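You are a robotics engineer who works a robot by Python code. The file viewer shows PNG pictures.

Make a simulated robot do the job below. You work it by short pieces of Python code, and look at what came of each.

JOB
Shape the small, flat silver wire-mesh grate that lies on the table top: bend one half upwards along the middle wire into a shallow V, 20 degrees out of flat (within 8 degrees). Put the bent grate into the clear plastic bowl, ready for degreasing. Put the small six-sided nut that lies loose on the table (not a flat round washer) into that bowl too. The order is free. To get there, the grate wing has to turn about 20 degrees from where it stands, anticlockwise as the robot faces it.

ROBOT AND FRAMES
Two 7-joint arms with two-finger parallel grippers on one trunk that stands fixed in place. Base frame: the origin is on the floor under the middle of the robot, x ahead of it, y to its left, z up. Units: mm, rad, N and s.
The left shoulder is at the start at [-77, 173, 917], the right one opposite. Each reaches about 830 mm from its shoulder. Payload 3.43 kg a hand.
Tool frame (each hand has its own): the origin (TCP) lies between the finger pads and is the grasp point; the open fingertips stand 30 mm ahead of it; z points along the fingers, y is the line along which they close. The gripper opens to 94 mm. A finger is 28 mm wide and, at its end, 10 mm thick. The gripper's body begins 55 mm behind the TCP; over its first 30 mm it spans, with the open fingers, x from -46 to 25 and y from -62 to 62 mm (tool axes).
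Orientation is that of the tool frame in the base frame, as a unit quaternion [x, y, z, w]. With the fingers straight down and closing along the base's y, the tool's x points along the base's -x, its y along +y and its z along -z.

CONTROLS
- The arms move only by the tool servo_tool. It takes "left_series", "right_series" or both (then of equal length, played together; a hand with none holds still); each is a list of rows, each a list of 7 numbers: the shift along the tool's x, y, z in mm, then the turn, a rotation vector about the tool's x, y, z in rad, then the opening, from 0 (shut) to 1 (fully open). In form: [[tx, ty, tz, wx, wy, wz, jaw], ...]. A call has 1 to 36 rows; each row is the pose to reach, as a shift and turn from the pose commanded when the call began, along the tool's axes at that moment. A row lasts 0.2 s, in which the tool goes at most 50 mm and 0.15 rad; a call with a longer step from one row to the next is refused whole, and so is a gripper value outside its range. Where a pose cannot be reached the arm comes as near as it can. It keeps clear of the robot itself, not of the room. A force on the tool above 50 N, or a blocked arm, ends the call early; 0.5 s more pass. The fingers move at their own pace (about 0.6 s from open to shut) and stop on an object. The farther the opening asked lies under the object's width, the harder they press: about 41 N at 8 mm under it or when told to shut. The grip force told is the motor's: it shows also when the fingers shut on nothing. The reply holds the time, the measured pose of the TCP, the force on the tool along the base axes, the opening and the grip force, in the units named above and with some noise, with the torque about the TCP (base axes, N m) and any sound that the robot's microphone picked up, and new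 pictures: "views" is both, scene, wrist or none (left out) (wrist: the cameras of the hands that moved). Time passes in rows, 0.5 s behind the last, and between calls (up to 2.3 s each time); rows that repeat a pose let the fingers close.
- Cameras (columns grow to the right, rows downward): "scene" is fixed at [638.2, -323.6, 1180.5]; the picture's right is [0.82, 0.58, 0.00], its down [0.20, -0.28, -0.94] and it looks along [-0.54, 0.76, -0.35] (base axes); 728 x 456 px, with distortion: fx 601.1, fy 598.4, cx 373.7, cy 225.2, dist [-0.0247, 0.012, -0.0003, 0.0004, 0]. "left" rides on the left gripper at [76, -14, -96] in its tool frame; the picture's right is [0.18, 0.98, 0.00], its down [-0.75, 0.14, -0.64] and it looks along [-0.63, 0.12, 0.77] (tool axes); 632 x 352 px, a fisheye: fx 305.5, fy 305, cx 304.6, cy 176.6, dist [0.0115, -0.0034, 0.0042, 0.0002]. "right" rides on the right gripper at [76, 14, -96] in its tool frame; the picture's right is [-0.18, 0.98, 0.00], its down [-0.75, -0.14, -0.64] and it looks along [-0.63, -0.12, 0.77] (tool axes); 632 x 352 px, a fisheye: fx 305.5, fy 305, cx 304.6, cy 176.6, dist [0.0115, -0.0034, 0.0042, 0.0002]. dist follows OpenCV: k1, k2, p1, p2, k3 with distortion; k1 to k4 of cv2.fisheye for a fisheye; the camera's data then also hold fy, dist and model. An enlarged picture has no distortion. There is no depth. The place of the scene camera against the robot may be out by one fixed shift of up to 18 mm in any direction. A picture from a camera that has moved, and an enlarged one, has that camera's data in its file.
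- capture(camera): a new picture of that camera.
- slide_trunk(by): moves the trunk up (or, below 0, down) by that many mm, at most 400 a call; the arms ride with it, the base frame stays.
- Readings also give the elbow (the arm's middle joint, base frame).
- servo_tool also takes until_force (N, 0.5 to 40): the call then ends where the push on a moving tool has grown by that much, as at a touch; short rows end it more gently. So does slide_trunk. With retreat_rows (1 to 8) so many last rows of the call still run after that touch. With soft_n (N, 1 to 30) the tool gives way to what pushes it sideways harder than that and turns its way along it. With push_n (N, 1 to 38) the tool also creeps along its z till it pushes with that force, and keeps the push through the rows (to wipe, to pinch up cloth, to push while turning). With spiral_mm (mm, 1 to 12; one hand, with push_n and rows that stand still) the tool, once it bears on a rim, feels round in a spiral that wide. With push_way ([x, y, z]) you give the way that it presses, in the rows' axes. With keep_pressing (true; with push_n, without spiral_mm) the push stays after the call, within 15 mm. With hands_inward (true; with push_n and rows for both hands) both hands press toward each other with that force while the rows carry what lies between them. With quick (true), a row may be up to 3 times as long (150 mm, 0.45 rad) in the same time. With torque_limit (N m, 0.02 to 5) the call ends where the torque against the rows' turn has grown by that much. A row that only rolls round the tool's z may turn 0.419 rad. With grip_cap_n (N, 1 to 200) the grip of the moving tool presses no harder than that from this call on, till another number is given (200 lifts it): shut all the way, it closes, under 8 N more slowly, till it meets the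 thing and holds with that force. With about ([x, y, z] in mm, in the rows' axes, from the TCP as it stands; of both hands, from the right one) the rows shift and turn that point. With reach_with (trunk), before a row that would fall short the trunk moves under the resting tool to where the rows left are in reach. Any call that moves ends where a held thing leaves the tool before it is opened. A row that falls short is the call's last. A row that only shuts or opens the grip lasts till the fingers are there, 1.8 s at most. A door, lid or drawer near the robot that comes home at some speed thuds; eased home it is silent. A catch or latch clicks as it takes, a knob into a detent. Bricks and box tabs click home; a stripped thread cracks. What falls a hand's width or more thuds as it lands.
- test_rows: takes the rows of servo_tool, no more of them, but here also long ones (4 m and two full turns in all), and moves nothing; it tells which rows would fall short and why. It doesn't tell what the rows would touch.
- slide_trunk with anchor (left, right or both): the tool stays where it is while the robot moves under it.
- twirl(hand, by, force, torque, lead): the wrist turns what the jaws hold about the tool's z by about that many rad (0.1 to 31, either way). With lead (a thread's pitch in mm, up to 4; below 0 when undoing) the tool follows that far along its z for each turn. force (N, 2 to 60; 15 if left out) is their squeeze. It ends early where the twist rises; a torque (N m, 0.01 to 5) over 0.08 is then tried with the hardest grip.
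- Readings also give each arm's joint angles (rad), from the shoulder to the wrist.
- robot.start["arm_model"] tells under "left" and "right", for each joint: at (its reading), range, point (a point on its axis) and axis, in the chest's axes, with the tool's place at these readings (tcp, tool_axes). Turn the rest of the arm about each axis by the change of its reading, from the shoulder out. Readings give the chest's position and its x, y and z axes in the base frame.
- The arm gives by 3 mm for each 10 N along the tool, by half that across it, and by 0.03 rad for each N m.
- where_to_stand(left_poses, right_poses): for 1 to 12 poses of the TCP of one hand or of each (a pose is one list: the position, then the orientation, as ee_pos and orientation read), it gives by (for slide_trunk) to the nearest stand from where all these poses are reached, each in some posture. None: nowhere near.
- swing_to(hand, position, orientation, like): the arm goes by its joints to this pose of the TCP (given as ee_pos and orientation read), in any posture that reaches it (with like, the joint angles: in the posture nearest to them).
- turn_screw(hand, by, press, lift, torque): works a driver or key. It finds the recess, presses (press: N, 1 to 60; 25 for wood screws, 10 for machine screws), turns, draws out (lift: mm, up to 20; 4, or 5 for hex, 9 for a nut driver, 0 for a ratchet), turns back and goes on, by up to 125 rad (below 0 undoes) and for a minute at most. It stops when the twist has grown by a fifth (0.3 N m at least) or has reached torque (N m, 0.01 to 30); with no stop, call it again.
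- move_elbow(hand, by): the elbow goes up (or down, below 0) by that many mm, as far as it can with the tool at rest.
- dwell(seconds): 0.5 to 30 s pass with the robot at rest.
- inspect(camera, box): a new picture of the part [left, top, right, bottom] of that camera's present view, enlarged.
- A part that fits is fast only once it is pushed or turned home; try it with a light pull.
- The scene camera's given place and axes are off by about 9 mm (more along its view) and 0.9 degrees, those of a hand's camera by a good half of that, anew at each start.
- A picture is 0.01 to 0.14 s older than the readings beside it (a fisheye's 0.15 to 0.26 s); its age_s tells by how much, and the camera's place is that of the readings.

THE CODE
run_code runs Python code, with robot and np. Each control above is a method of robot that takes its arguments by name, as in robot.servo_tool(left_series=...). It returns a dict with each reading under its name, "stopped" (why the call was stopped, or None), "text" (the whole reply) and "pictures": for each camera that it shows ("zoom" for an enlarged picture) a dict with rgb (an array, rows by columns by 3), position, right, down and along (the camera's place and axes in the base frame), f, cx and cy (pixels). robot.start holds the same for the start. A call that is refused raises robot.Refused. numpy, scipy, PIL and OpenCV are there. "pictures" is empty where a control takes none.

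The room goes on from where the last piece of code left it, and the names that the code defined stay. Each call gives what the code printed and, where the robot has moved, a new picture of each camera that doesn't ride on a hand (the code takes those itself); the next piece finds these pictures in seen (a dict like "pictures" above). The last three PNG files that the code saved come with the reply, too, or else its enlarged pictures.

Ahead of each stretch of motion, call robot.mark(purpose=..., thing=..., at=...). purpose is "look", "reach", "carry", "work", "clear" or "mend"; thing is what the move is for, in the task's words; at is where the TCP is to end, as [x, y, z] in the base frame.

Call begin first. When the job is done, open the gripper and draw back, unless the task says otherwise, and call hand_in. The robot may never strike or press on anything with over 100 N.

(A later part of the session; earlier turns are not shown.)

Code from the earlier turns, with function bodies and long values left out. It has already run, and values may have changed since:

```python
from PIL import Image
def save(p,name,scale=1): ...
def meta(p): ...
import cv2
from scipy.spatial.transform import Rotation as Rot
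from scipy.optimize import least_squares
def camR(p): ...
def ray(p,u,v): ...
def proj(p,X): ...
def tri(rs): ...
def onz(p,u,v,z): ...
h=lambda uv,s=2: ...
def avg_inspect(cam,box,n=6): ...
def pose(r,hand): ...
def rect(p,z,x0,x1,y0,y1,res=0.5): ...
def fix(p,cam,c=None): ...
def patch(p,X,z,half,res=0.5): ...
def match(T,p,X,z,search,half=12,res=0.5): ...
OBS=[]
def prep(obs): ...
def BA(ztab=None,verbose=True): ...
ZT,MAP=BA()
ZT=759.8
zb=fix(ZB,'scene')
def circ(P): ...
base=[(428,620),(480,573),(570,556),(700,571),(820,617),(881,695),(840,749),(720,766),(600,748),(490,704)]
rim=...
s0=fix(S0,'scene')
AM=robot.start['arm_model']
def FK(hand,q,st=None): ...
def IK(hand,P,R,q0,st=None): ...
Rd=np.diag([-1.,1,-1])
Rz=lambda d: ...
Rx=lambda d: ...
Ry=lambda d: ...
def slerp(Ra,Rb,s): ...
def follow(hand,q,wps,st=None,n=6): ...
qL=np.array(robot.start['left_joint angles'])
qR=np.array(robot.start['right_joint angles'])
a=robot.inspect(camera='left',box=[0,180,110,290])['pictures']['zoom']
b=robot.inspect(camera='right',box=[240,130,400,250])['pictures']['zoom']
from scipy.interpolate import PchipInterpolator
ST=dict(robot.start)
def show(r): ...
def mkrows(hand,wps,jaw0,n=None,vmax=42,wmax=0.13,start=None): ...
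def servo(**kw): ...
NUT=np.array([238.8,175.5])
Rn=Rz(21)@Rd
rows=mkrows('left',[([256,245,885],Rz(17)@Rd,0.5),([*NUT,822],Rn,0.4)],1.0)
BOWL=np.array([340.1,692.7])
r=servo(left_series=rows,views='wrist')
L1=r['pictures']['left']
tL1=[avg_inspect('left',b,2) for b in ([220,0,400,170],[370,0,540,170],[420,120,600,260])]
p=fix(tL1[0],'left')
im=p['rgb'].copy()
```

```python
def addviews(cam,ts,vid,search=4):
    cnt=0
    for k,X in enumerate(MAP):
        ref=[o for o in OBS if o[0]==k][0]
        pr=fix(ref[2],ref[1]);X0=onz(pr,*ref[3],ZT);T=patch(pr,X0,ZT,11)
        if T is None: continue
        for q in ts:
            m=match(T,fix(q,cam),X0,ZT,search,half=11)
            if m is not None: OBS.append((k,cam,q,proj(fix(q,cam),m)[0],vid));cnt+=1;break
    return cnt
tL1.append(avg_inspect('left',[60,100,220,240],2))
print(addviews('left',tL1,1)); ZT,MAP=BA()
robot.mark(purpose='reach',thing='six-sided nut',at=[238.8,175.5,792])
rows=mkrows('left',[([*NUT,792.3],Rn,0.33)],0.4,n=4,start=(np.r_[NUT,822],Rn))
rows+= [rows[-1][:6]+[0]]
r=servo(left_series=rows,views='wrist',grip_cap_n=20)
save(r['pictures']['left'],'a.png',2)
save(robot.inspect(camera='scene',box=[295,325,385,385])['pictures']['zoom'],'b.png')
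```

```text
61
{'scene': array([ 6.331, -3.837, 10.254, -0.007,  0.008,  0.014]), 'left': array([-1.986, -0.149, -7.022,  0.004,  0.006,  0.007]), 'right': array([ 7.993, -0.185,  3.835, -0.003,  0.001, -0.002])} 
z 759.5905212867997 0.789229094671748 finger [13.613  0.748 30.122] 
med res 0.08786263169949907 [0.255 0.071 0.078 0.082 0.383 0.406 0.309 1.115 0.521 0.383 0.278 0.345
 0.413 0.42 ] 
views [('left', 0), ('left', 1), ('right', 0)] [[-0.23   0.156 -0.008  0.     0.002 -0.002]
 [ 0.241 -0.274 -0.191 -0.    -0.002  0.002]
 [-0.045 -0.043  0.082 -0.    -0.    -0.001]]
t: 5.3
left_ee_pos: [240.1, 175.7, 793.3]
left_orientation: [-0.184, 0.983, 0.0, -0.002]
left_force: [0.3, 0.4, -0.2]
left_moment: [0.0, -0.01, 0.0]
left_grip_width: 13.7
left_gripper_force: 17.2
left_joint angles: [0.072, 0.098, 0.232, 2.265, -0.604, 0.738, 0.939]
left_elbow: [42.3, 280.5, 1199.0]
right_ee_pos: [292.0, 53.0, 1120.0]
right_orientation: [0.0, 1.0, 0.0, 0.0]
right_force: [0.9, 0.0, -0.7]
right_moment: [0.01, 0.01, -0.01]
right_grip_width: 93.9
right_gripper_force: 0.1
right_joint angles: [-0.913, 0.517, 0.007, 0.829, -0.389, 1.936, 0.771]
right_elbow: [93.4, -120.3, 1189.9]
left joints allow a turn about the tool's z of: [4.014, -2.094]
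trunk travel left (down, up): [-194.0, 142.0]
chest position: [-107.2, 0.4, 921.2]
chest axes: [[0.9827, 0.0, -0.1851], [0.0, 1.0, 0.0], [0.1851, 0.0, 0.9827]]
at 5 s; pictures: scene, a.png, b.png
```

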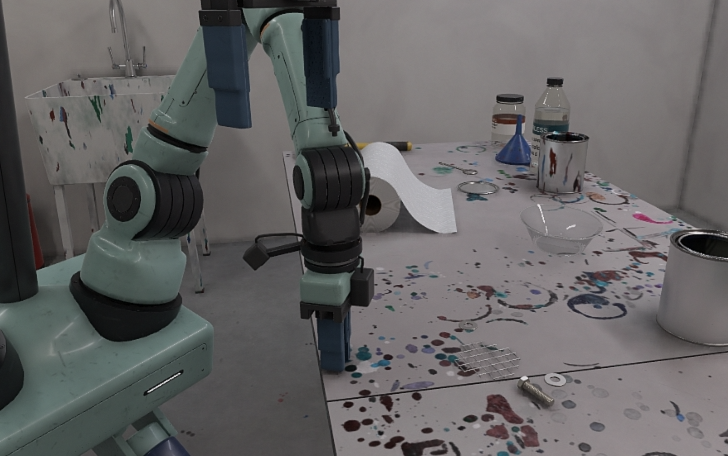

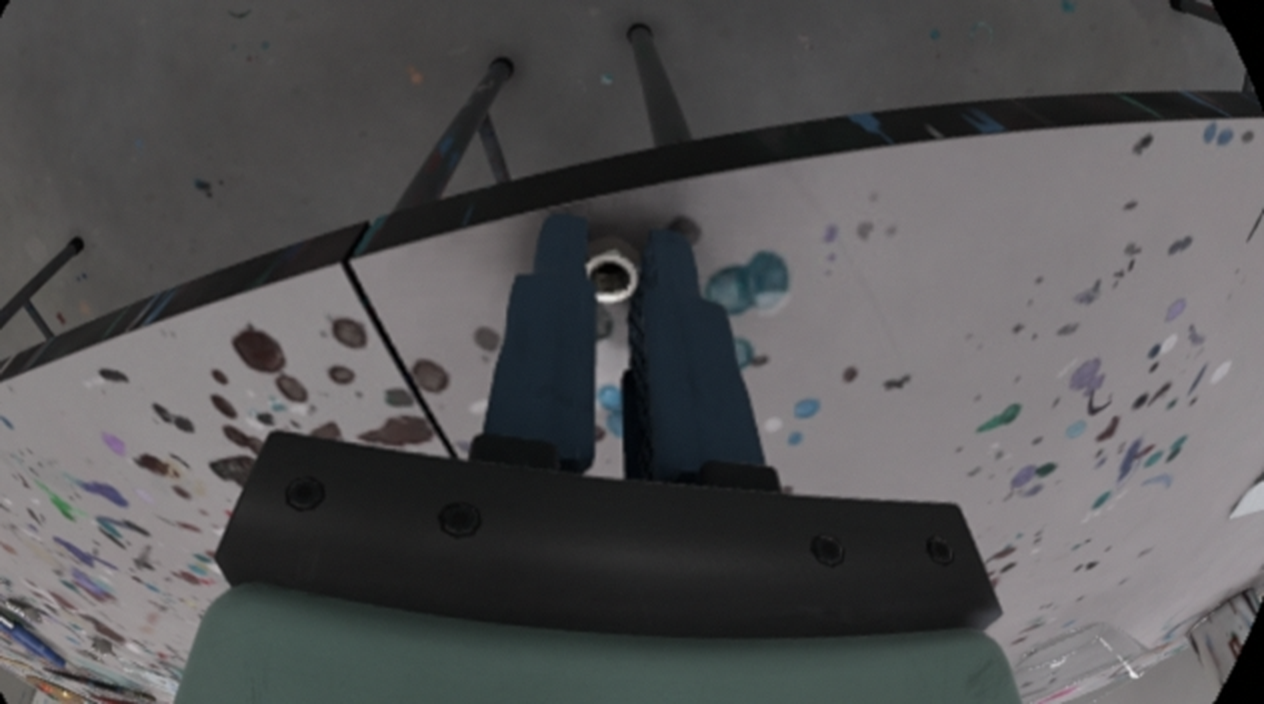

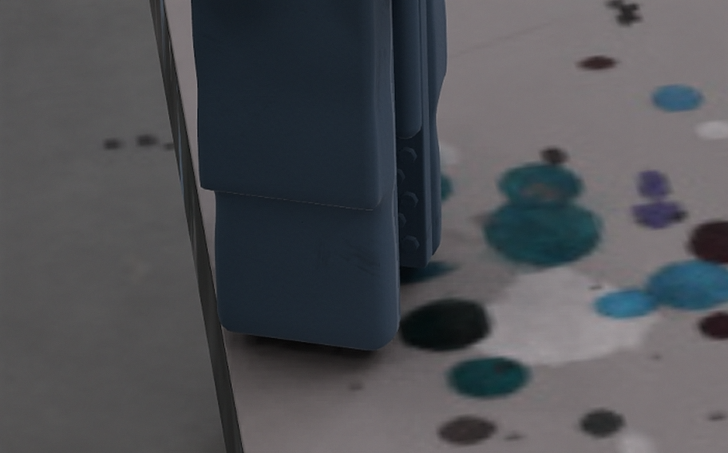

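```python
Rb=Rz(35)@Ry(-20)@Rd
sh=Rz(35)@[1,0,0]
tip=np.r_[BOWL,0]-10*sh
Pb=lambda z:tip+[0,0,z]-Rb[:,2]*30
rows=mkrows('left',[([246,200,835],Rn,0),([295,560,895],slerp(Rn,Rb,0.8),0),(Pb(850)+[-6,-14,0],Rb,0),(Pb(790),Rb,0)],0)
print(len(rows),robot.test_rows(left_series=rows)['text'])
robot.mark(purpose='carry',thing='six-sided nut',at=Pb(770).tolist())
r=servo(left_series=rows,views='wrist')
save(r['pictures']['left'],'a.png',2)
save(robot.inspect(camera='scene',box=[500,180,630,270])['pictures']['zoom'],'b.png',2)
```

```text
18 every row is in reach
t: 9.4
left_ee_pos: [323.7, 681.9, 818.6]
left_orientation: [-0.293, 0.94, 0.052, 0.166]
left_force: [-0.3, -0.5, -1.0]
left_moment: [-0.01, -0.01, 0.0]
left_grip_width: 13.7
left_gripper_force: 17.4
left_joint angles: [0.759, 0.593, -0.241, 0.911, 0.241, 0.935, -0.443]
left_elbow: [98.9, 396.9, 1069.6]
right_ee_pos: [292.1, 53.0, 1120.0]
right_orientation: [0.0, 1.0, 0.0, 0.0]
right_force: [-0.5, 0.0, 0.2]
right_moment: [0.02, -0.01, -0.01]
right_grip_width: 93.9
right_gripper_force: 0.1
right_joint angles: [-0.913, 0.517, 0.007, 0.829, -0.389, 1.936, 0.771]
right_elbow: [93.4, -120.3, 1189.9]
left joints allow a turn about the tool's z of: [2.793, -3.665]
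trunk travel left (down, up): [-194.0, 142.0]
chest position: [-107.2, 0.4, 921.2]
chest axes: [[0.9827, 0.0, -0.1851], [0.0, 1.0, 0.0], [0.1851, 0.0, 0.9827]]
at 9 s; pictures: scene, a.png, b.png
```

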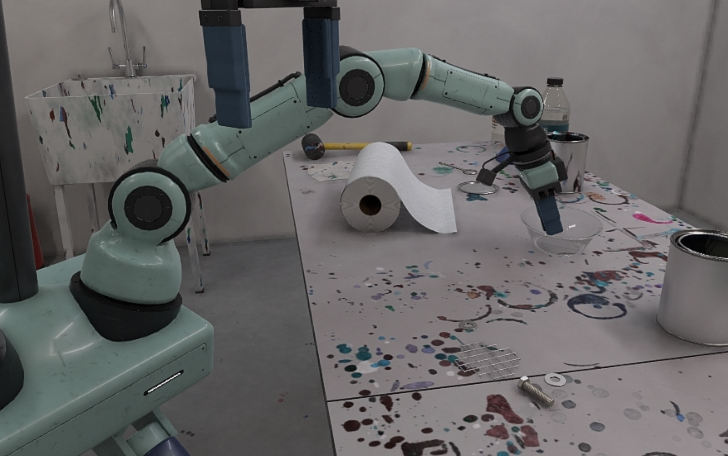

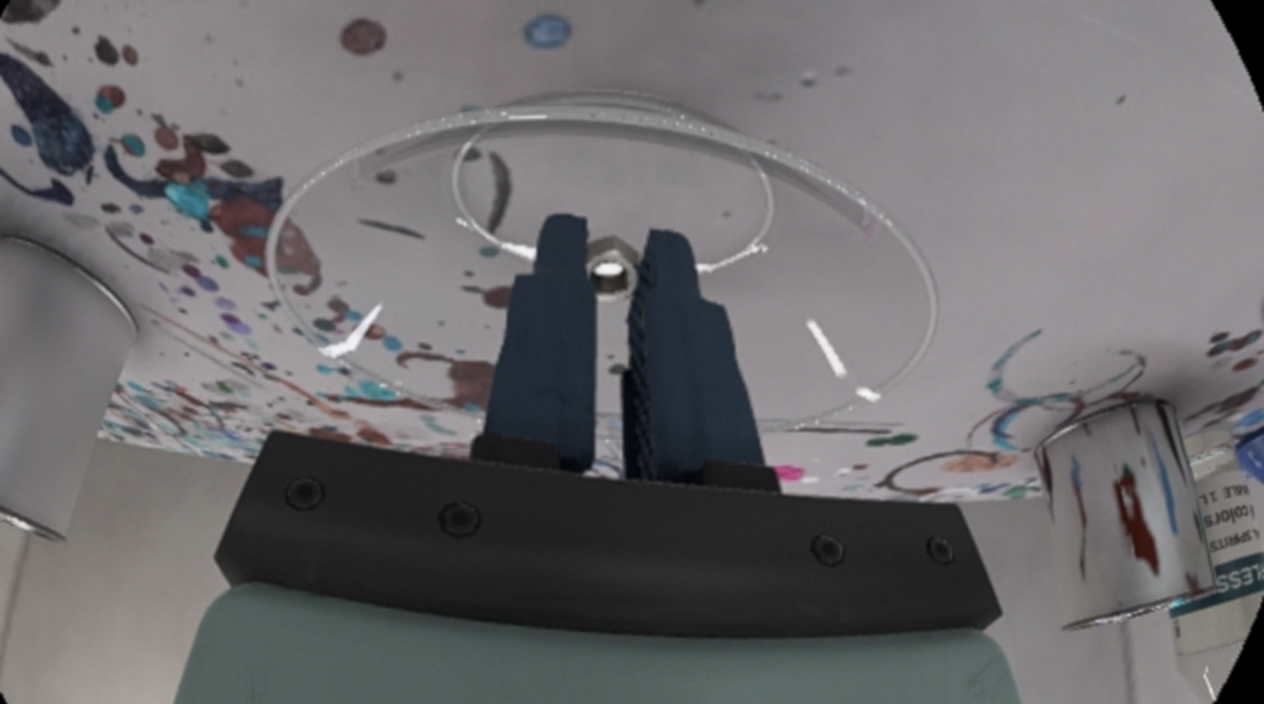

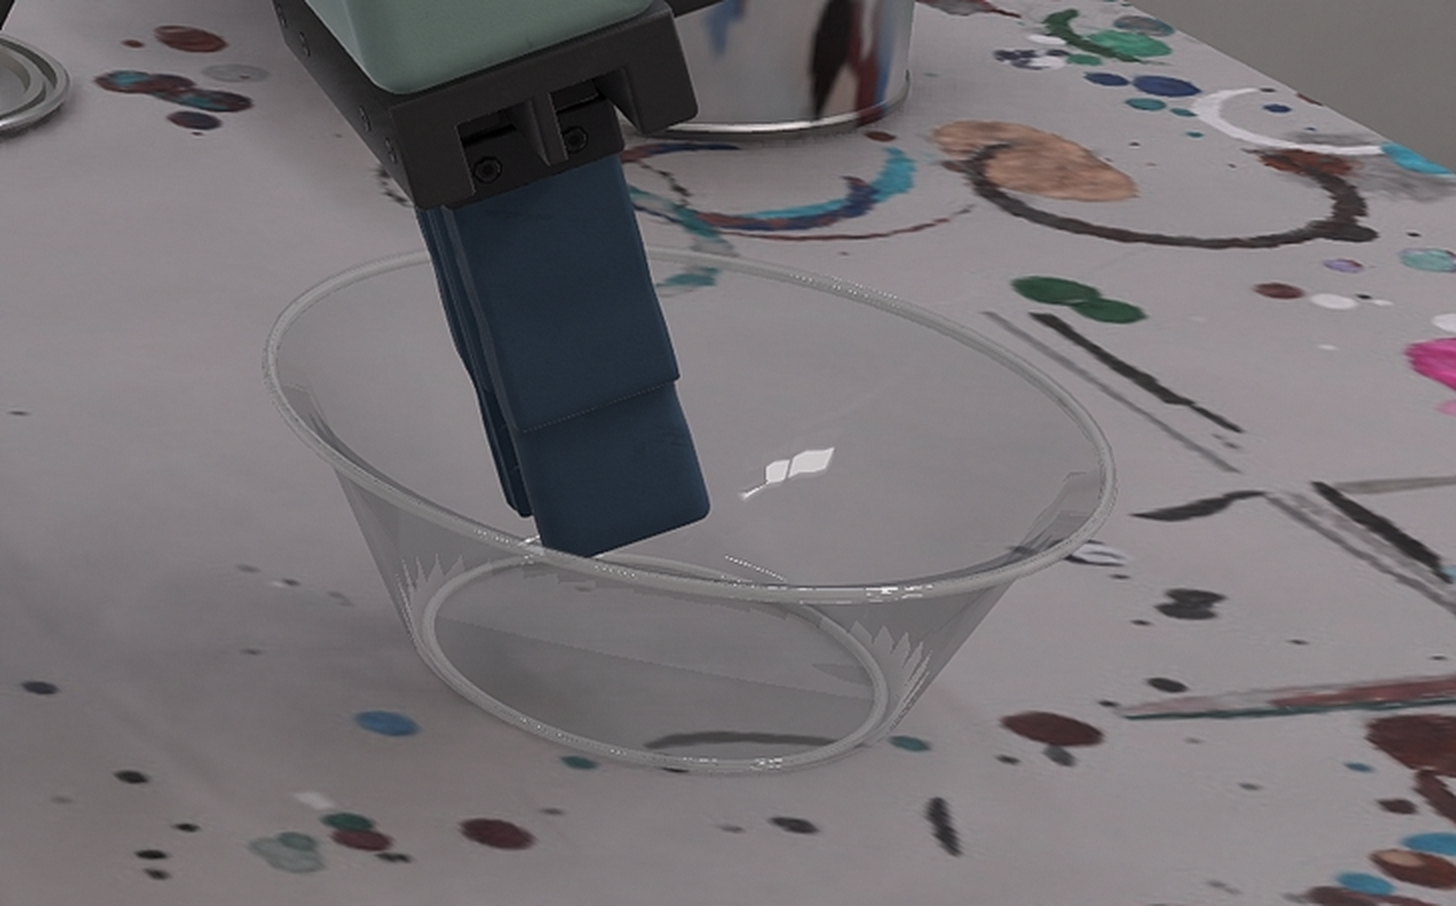

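```python
LB=r['pictures']['left']
def rel(hand,d,jaw,w=(0,0,0)):
    P,R=pose(ST,hand);return list(R.T@np.array(d,float))+list(R.T@np.array(w,float))+[jaw]
r=servo(left_series=[rel('left',[0,0,-z],0) for z in (5,10,15,19,21.5)],until_force=3)
print(r['stopped'])
robot.mark(purpose='clear',thing='six-sided nut',at=r['left_ee_pos'])
r=servo(left_series=[[0,0,0,0,0,0,0.26]],views='wrist')
save(r['pictures']['left'],'a.png',2)
save(robot.inspect(camera='scene',box=[500,180,630,270])['pictures']['zoom'],'b.png',2)
```

```text
t: 10.8
left_ee_pos: [325.6, 680.4, 798.3]
left_orientation: [-0.294, 0.94, 0.052, 0.167]
left_force: [-0.7, -0.7, 3.1]
left_moment: [0.01, -0.01, 0.01]
left_grip_width: 13.7
left_gripper_force: 17.1
left_joint angles: [0.763, 0.613, -0.234, 0.942, 0.248, 0.885, -0.452]
left_elbow: [101.7, 400.4, 1064.2]
right_ee_pos: [291.9, 52.8, 1120.0]
right_orientation: [0.0, 1.0, 0.0, 0.0]
right_force: [-0.2, 0.0, 0.9]
right_moment: [-0.01, -0.02, 0.02]
right_grip_width: 93.9
right_gripper_force: 0.0
right_joint angles: [-0.913, 0.517, 0.007, 0.829, -0.389, 1.936, 0.771]
right_elbow: [93.4, -120.3, 1189.9]
left joints allow a turn about the tool's z of: [2.793, -3.665]
trunk travel left (down, up): [-194.0, 142.0]
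chest position: [-107.3, 0.2, 921.2]
chest axes: [[0.9827, 0.0, -0.1849], [0.0, 1.0, 0.0002], [0.1849, -0.0002, 0.9827]]
None
t: 11.4
left_ee_pos: [325.6, 680.1, 796.8]
left_orientation: [-0.294, 0.94, 0.052, 0.167]
left_force: [-0.1, -0.7, 3.2]
left_mean force: [-0.35, 0.0, 2.52]
left_moment: [0.01, 0.01, 0.05]
left_grip_width: 24.6
left_gripper_force: 0.1
left_joint angles: [0.763, 0.613, -0.234, 0.946, 0.248, 0.88, -0.454]
left_elbow: [101.7, 400.4, 1064.2]
right_ee_pos: [291.9, 52.8, 1120.0]
right_orientation: [0.0, 1.0, 0.0, 0.0]
right_force: [-0.3, 0.2, -1.1]
right_mean force: [-0.16, 0.32, -0.17]
right_moment: [-0.02, 0.02, 0.02]
right_grip_width: 93.9
right_gripper_force: 0.1
right_joint angles: [-0.913, 0.517, 0.007, 0.829, -0.389, 1.936, 0.771]
right_elbow: [93.4, -120.3, 1189.9]
left joints allow a turn about the tool's z of: [2.793, -3.665]
trunk travel left (down, up): [-194.0, 142.0]
chest position: [-107.3, 0.2, 921.2]
chest axes: [[0.9827, 0.0, -0.185], [0.0, 1.0, 0.0002], [0.185, -0.0002, 0.9827]]
at 11 s; pictures: scene, a.png, b.png
```

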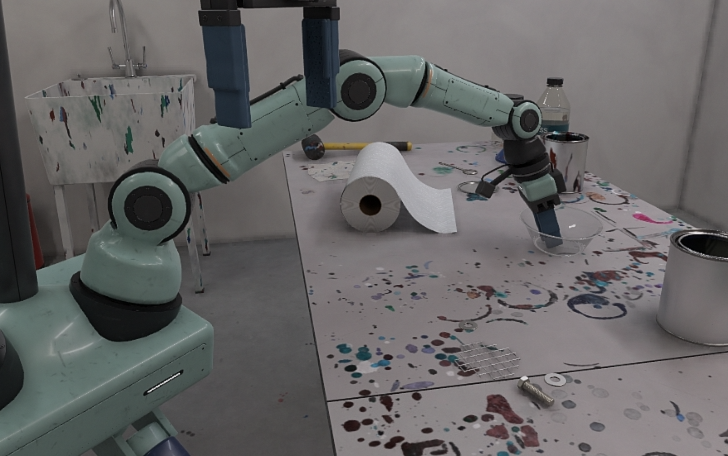

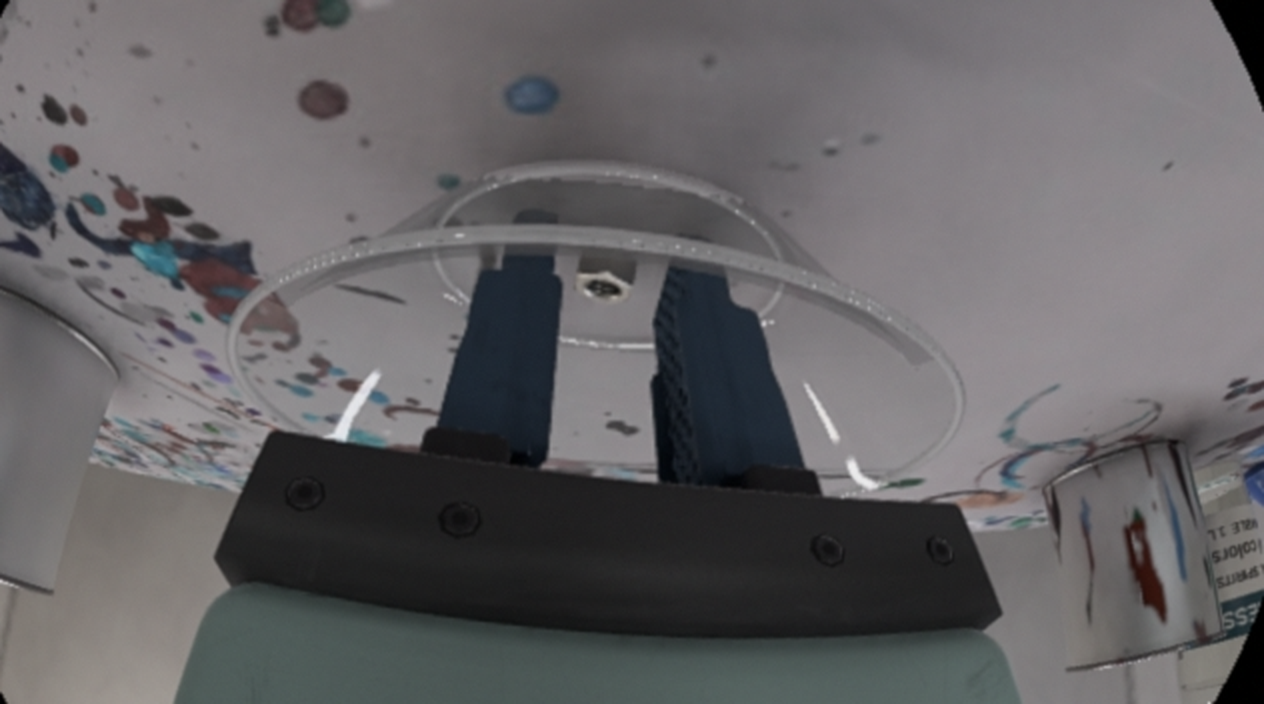

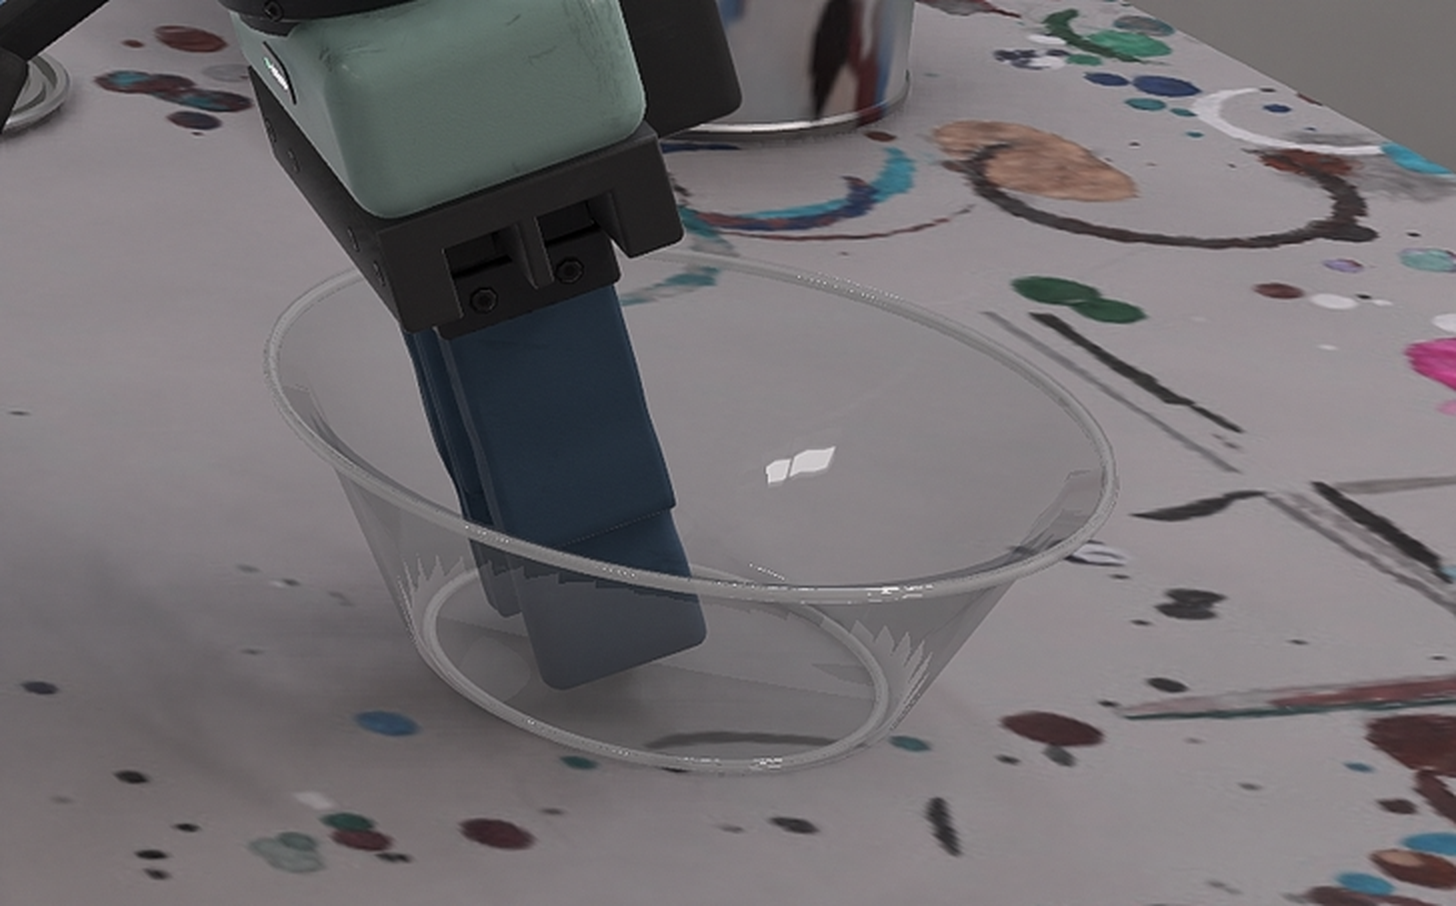

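```python
GC=np.array([388.8,287.0]);Rg=Rz(54.7-90)@Rd
P,R=pose(ST,'left')
rows=mkrows('left',[(P+[-8,-8,72],R,0.28),([335,560,890],slerp(R,Rg,0.3),0.6),([385,320,860],Rg,1),([*GC,812],Rg,1)],0.26)
print(len(rows),robot.test_rows(left_series=rows)['text'])
robot.mark(purpose='reach',thing='wire-mesh grate',at=[*GC,790])
r=servo(left_series=rows,views='wrist')
L2=r['pictures']['left'];save(L2,'a.png',2)
G1=avg_inspect('left',[215,40,395,200],4);save(G1,'b.png',2)
G2=avg_inspect('left',[270,85,345,160],6);save(G2,'c.png',2)
```

```text
18 every row is in reach
t: 15.6
left_ee_pos: [386.7, 287.3, 811.7]
left_orientation: [0.303, 0.953, -0.001, 0.0]
left_force: [-0.2, 0.0, -0.4]
left_moment: [-0.01, -0.01, 0.0]
left_grip_width: 92.8
left_gripper_force: 0.1
left_joint angles: [0.093, 0.37, -0.012, 1.574, -0.379, 0.998, -0.576]
left_elbow: [117.3, 285.2, 1151.5]
right_ee_pos: [292.0, 53.0, 1120.0]
right_orientation: [0.0, 1.0, 0.0, 0.0]
right_force: [0.1, 0.6, 0.1]
right_moment: [-0.01, -0.05, 0.02]
right_grip_width: 93.9
right_gripper_force: 0.0
right_joint angles: [-0.913, 0.517, 0.007, 0.829, -0.389, 1.936, 0.771]
right_elbow: [93.4, -120.3, 1189.9]
left joints allow a turn about the tool's z of: [2.618, -4.363]
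trunk travel left (down, up): [-194.0, 142.0]
chest position: [-107.3, 0.4, 921.2]
chest axes: [[0.9827, 0.0, -0.185], [0.0, 1.0, 0.0], [0.185, 0.0, 0.9827]]
at 16 s; pictures: scene, a.png, b.png, c.png
```

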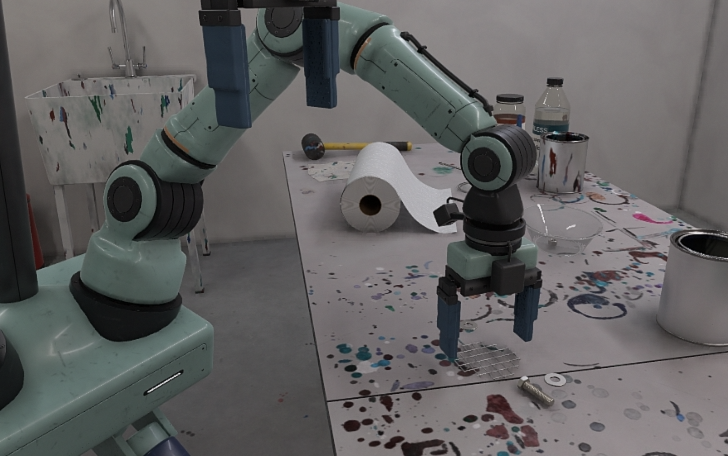

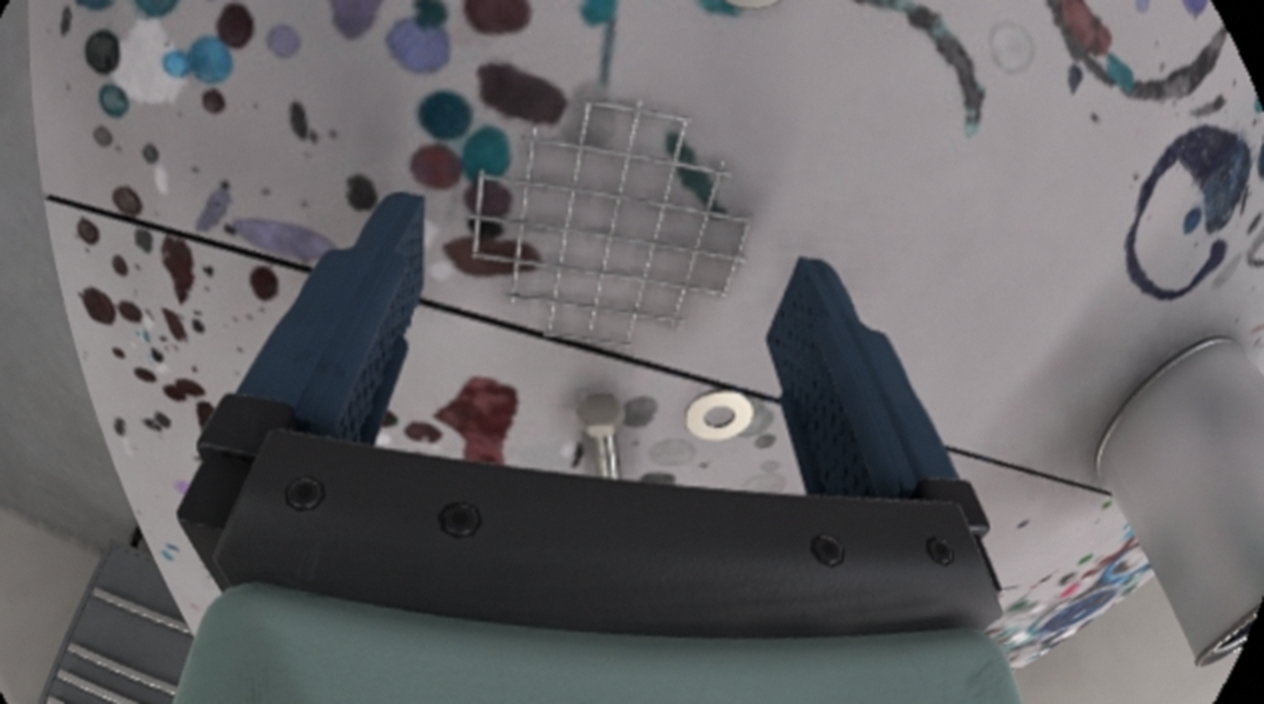

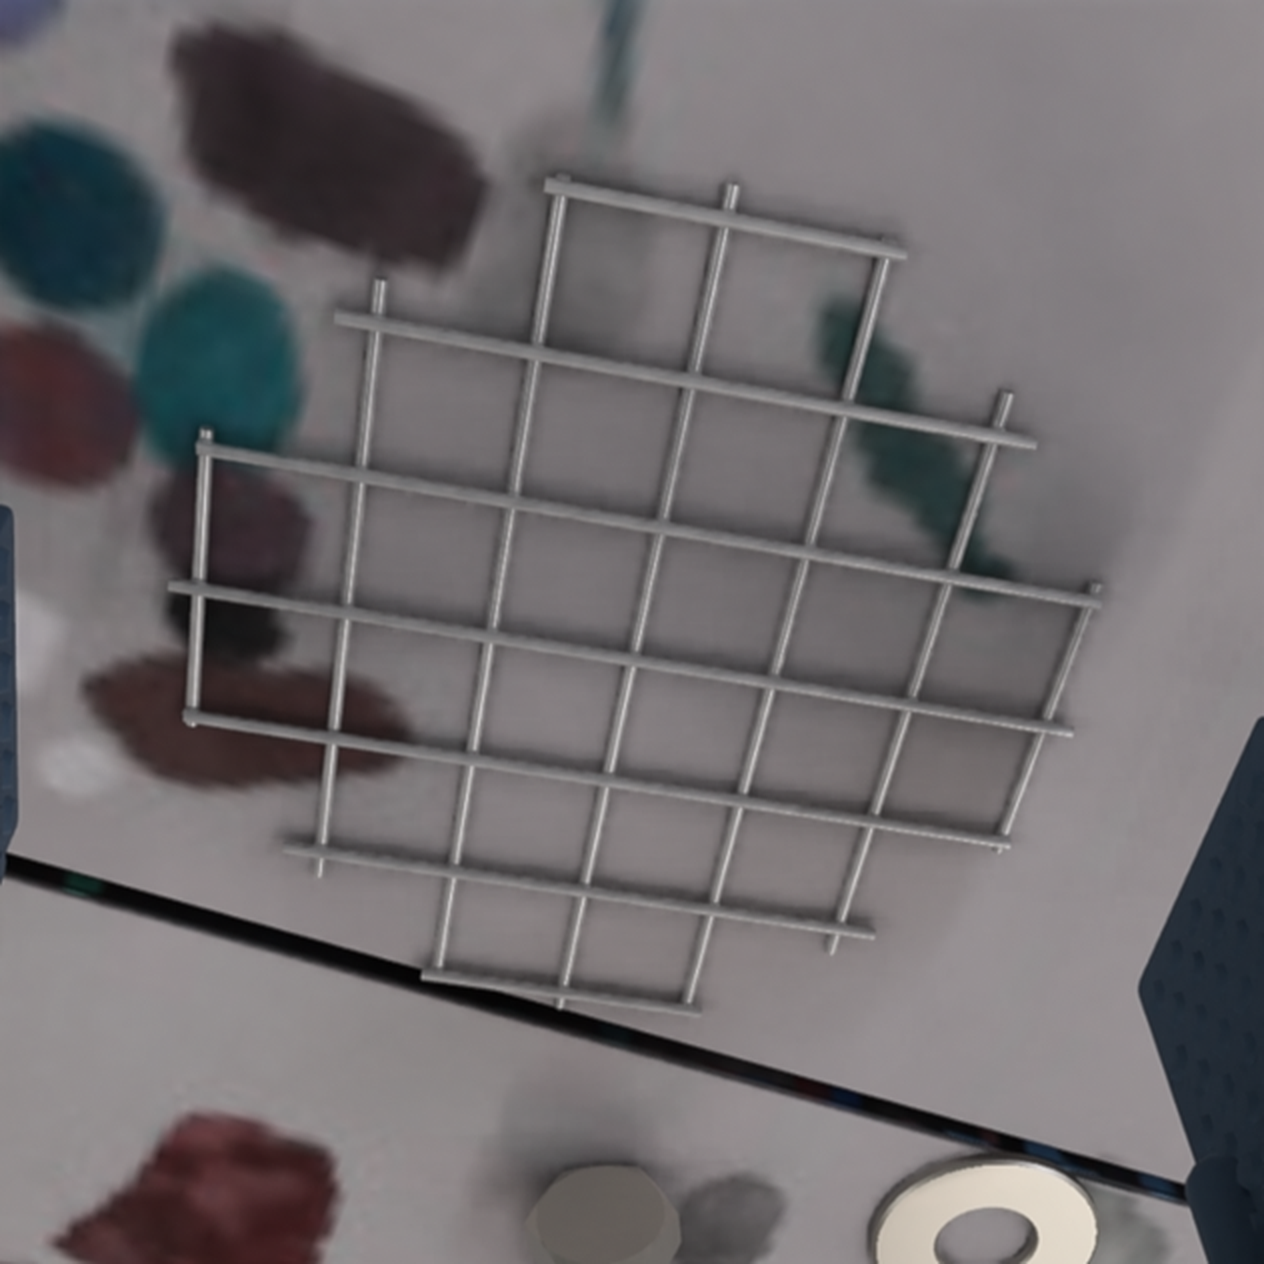

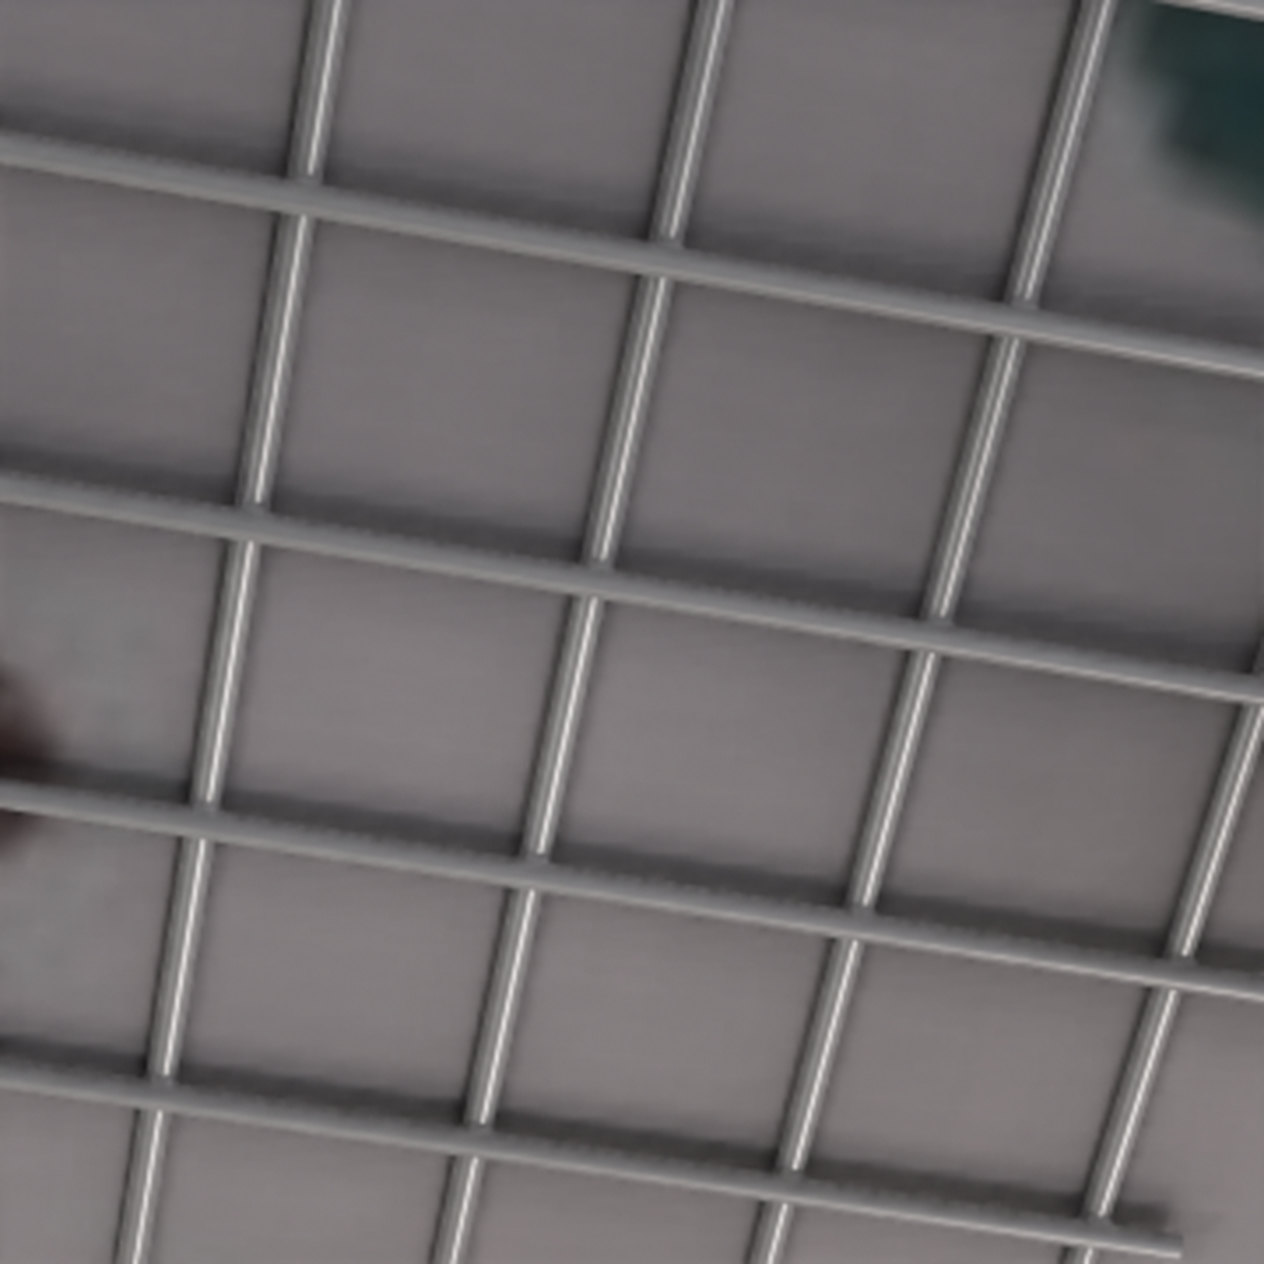

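```python
tL2=[G1]+[avg_inspect('left',b,2) for b in ([30,0,200,170],[140,0,300,150],[440,0,620,170])]
print(addviews('left',tL2,2)); ZT,MAP=BA()
g1=fix(G1,'left')
pts={(-3,0):(199,589),(3,0):(1045,729),(0,3):(727,220),(0,-3):(563,993),(0,0):(633,660),(-2,2):(375,323),(2,2):(996,437),(-2,-2):(323,853),(2,-2):(839,931)}
W={k:onz(g1,*h(v),ZT+1.3) for k,v in pts.items()}
for k in W: print(k,W[k])
e1,e2=onz(g1,*h((168,584)),ZT+1.3),onz(g1,*h((1073,733)),ZT+1.3)
print(e1,e2,(e1+e2)/2,np.linalg.norm(e2-e1),np.degrees(np.arctan2(*(e2-e1)[1::-1])))
r=robot.capture(camera='left');print(r['text'])
```

```text
45
{'scene': array([ 6.494, -3.698,  9.77 , -0.007,  0.008,  0.014]), 'left': array([-1.933, -0.073, -7.283,  0.004,  0.006,  0.006]), 'right': array([ 7.963, -0.172,  3.708, -0.003,  0.001, -0.002])} 
z 759.2165357986673 0.7619057294565037 finger [13.627  0.8   30.143] 
med res 0.09029608280142529 [0.183 0.167 0.217 0.164 0.394 0.409 0.296 1.133 0.562 0.408 0.307 0.357
 0.359 0.378] 
views [('left', 0), ('left', 1), ('left', 2), ('right', 0)] [[-0.031 -0.019  0.139  0.     0.002 -0.001]
 [ 0.252 -0.602  0.101  0.    -0.002  0.003]
 [ 0.196  0.745 -0.454 -0.001  0.001 -0.002]
 [-0.094 -0.061  0.081 -0.    -0.    -0.001]]
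(-3, 0) [366.199 256.345 760.517]
(3, 0) [410.044 317.957 760.517]
(0, 3) [357.118 309.075 760.517]
(0, -3) [418.989 265.244 760.517]
(0, 0) [388.005 287.125 760.517]
(-2, 2) [352.729 281.127 760.517]
(2, 2) [381.986 322.333 760.517]
(-2, -2) [394.22  252.106 760.517]
(2, -2) [423.452 293.031 760.517]
[364.693 254.208 760.517] [411.518 320.136 760.517] [388.105 287.172 760.517] 80.86529913198052 54.61630663240276
taken
at 16 s; pictures: 129_zoom.png, 130_zoom.png, 131_zoom.png
```

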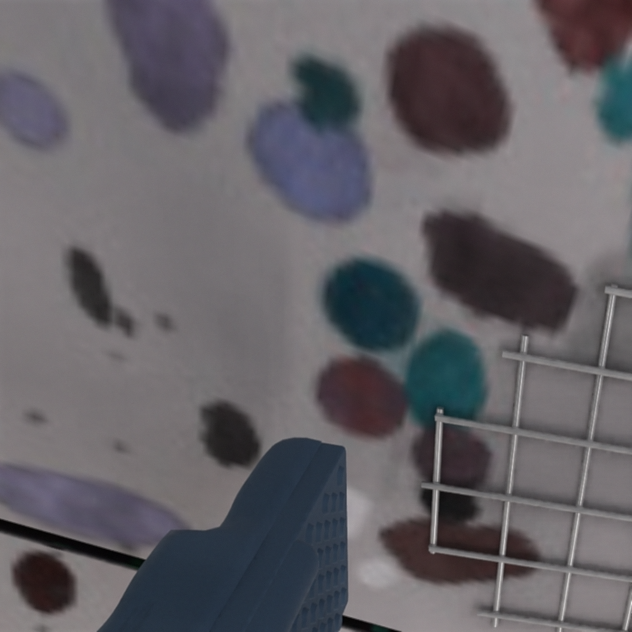

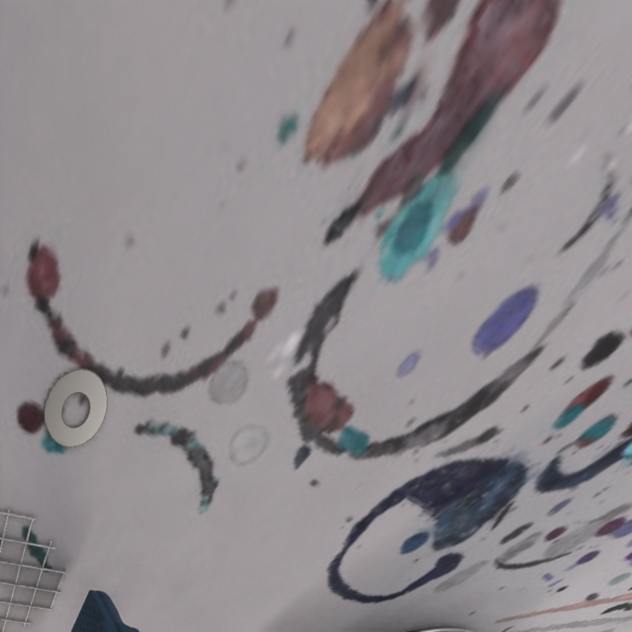

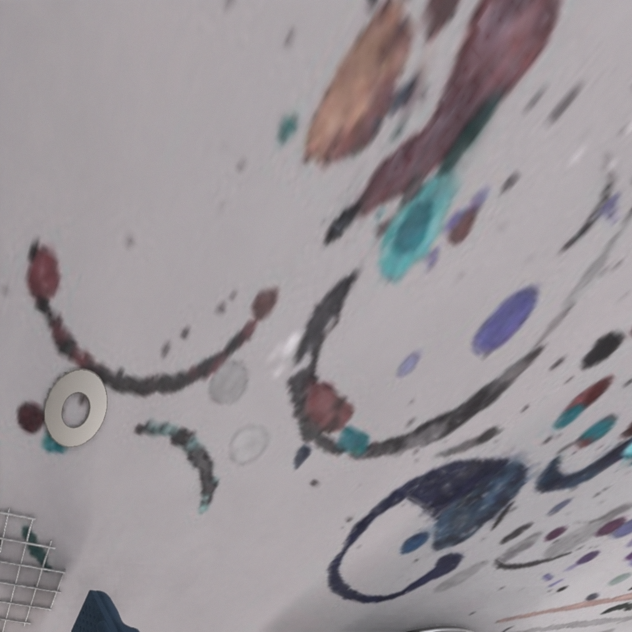

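```python
rows=[rel('left',[1.4*min(1,z/15),-0.1,-z],0.96) for z in (5,10,15,19,21,22,22.7,23.4,24.1,24.8)]
r=servo(left_series=rows,until_force=2,views='wrist');print(r['stopped'])
save(r['pictures']['left'],'a.png',2)
save(avg_inspect('scene',[430,320,550,395],2),'b.png',2)
```

```text
t: 18.1
left_ee_pos: [390.2, 288.5, 789.2]
left_orientation: [0.303, 0.953, 0.0, -0.001]
left_force: [0.1, 1.3, 0.4]
left_moment: [0.02, 0.0, -0.02]
left_grip_width: 92.9
left_gripper_force: 0.6
left_joint angles: [0.101, 0.41, -0.019, 1.58, -0.384, 0.949, -0.572]
left_elbow: [127.6, 287.8, 1141.8]
right_ee_pos: [292.0, 53.0, 1120.0]
right_orientation: [0.0, 1.0, 0.0, 0.0]
right_force: [-0.4, -0.2, 0.3]
right_moment: [0.02, 0.02, -0.02]
right_grip_width: 93.9
right_gripper_force: 0.0
right_joint angles: [-0.913, 0.517, 0.007, 0.829, -0.389, 1.936, 0.771]
right_elbow: [93.4, -120.3, 1189.9]
left joints allow a turn about the tool's z of: [2.618, -4.363]
trunk travel left (down, up): [-194.0, 142.0]
chest position: [-107.2, 0.4, 921.2]
chest axes: [[0.9827, 0.0, -0.185], [0.0, 1.0, 0.0], [0.185, 0.0, 0.9827]]
stopped in row 10 (left hand): the force on the tool changed by as much as was asked; the commanded pose now lies on the row's line, as far along as the tool got
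stopped in row 10 (left hand): the force on the tool changed by as much as was asked; the commanded pose now lies on the row's line, as far along as the tool got
at 18 s; pictures: scene, a.png, b.png
```

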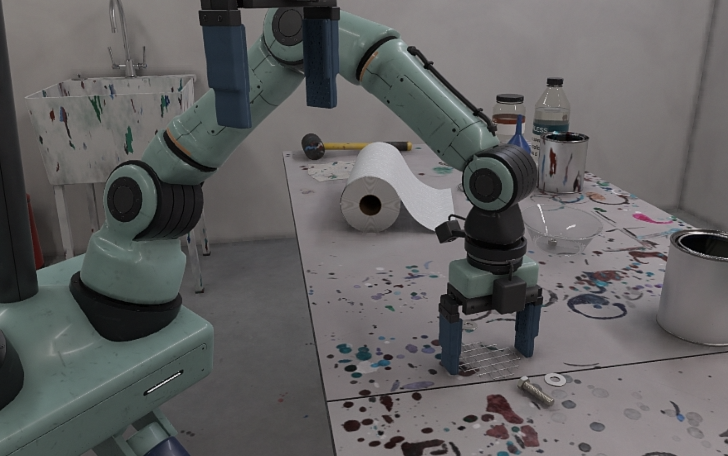

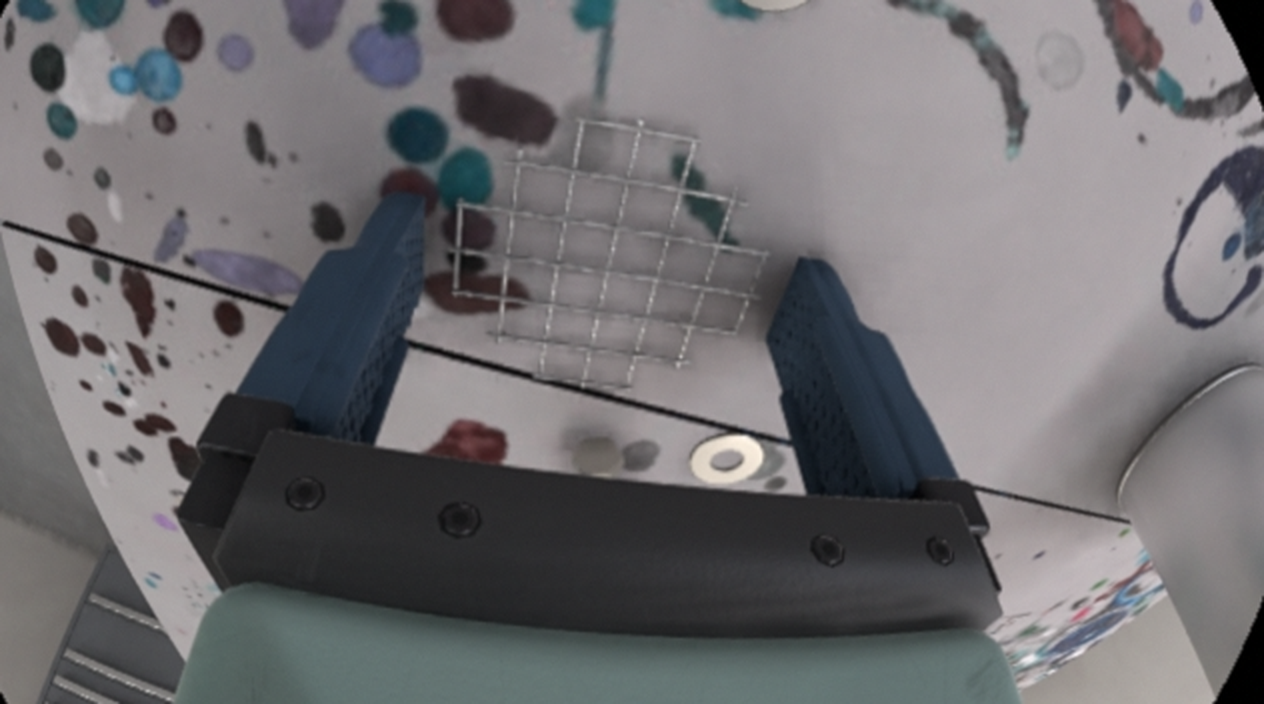

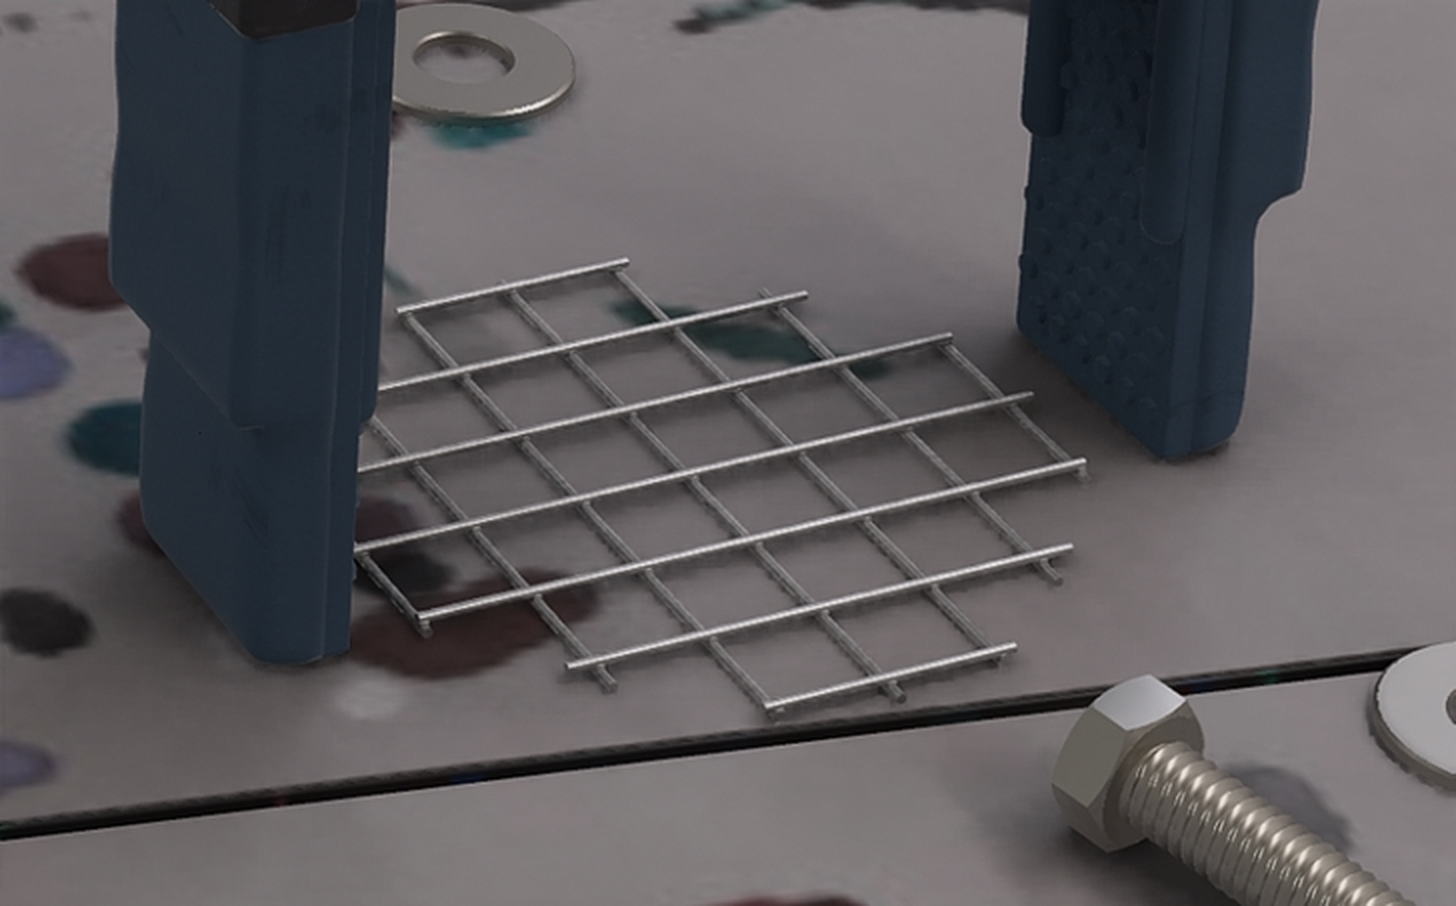

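```python
r=servo(left_series=[[0,0,0.6,0,0,0,0.94],[0,0,0.6,0,0,0,0],[0,0,0.6,0,0,0,0],[0,0,0.6,0,0,0,0]],grip_cap_n=7.5,views='wrist')
save(avg_inspect('left',[195,45,415,215],2),'a.png',2)
save(avg_inspect('scene',[430,320,550,395],2),'b.png',2)
```

```text
t: 20.1
left_ee_pos: [390.3, 288.5, 789.2]
left_orientation: [0.303, 0.953, 0.0, -0.001]
left_force: [1.1, 0.4, 2.0]
left_mean force: [0.23, 0.28, 3.02]
left_moment: [-0.1, 0.01, 0.02]
left_grip_width: 80.3
left_gripper_force: 8.4
left_joint angles: [0.101, 0.412, -0.019, 1.58, -0.386, 0.949, -0.571]
left_elbow: [127.6, 287.8, 1141.8]
right_ee_pos: [291.9, 52.9, 1120.0]
right_orientation: [0.0, 1.0, 0.0, 0.0]
right_force: [0.9, -0.1, -0.6]
right_mean force: [0.32, 0.18, 0.13]
right_moment: [-0.02, 0.01, -0.01]
right_grip_width: 93.9
right_gripper_force: 0.1
right_joint angles: [-0.913, 0.517, 0.007, 0.829, -0.389, 1.936, 0.771]
right_elbow: [93.4, -120.3, 1189.9]
left joints allow a turn about the tool's z of: [2.618, -4.363]
trunk travel left (down, up): [-194.0, 142.0]
chest position: [-107.3, 0.3, 921.2]
chest axes: [[0.9827, 0.0, -0.1849], [0.0, 1.0, 0.0001], [0.1849, -0.0001, 0.9827]]
at 20 s; pictures: scene, a.png, b.png
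```

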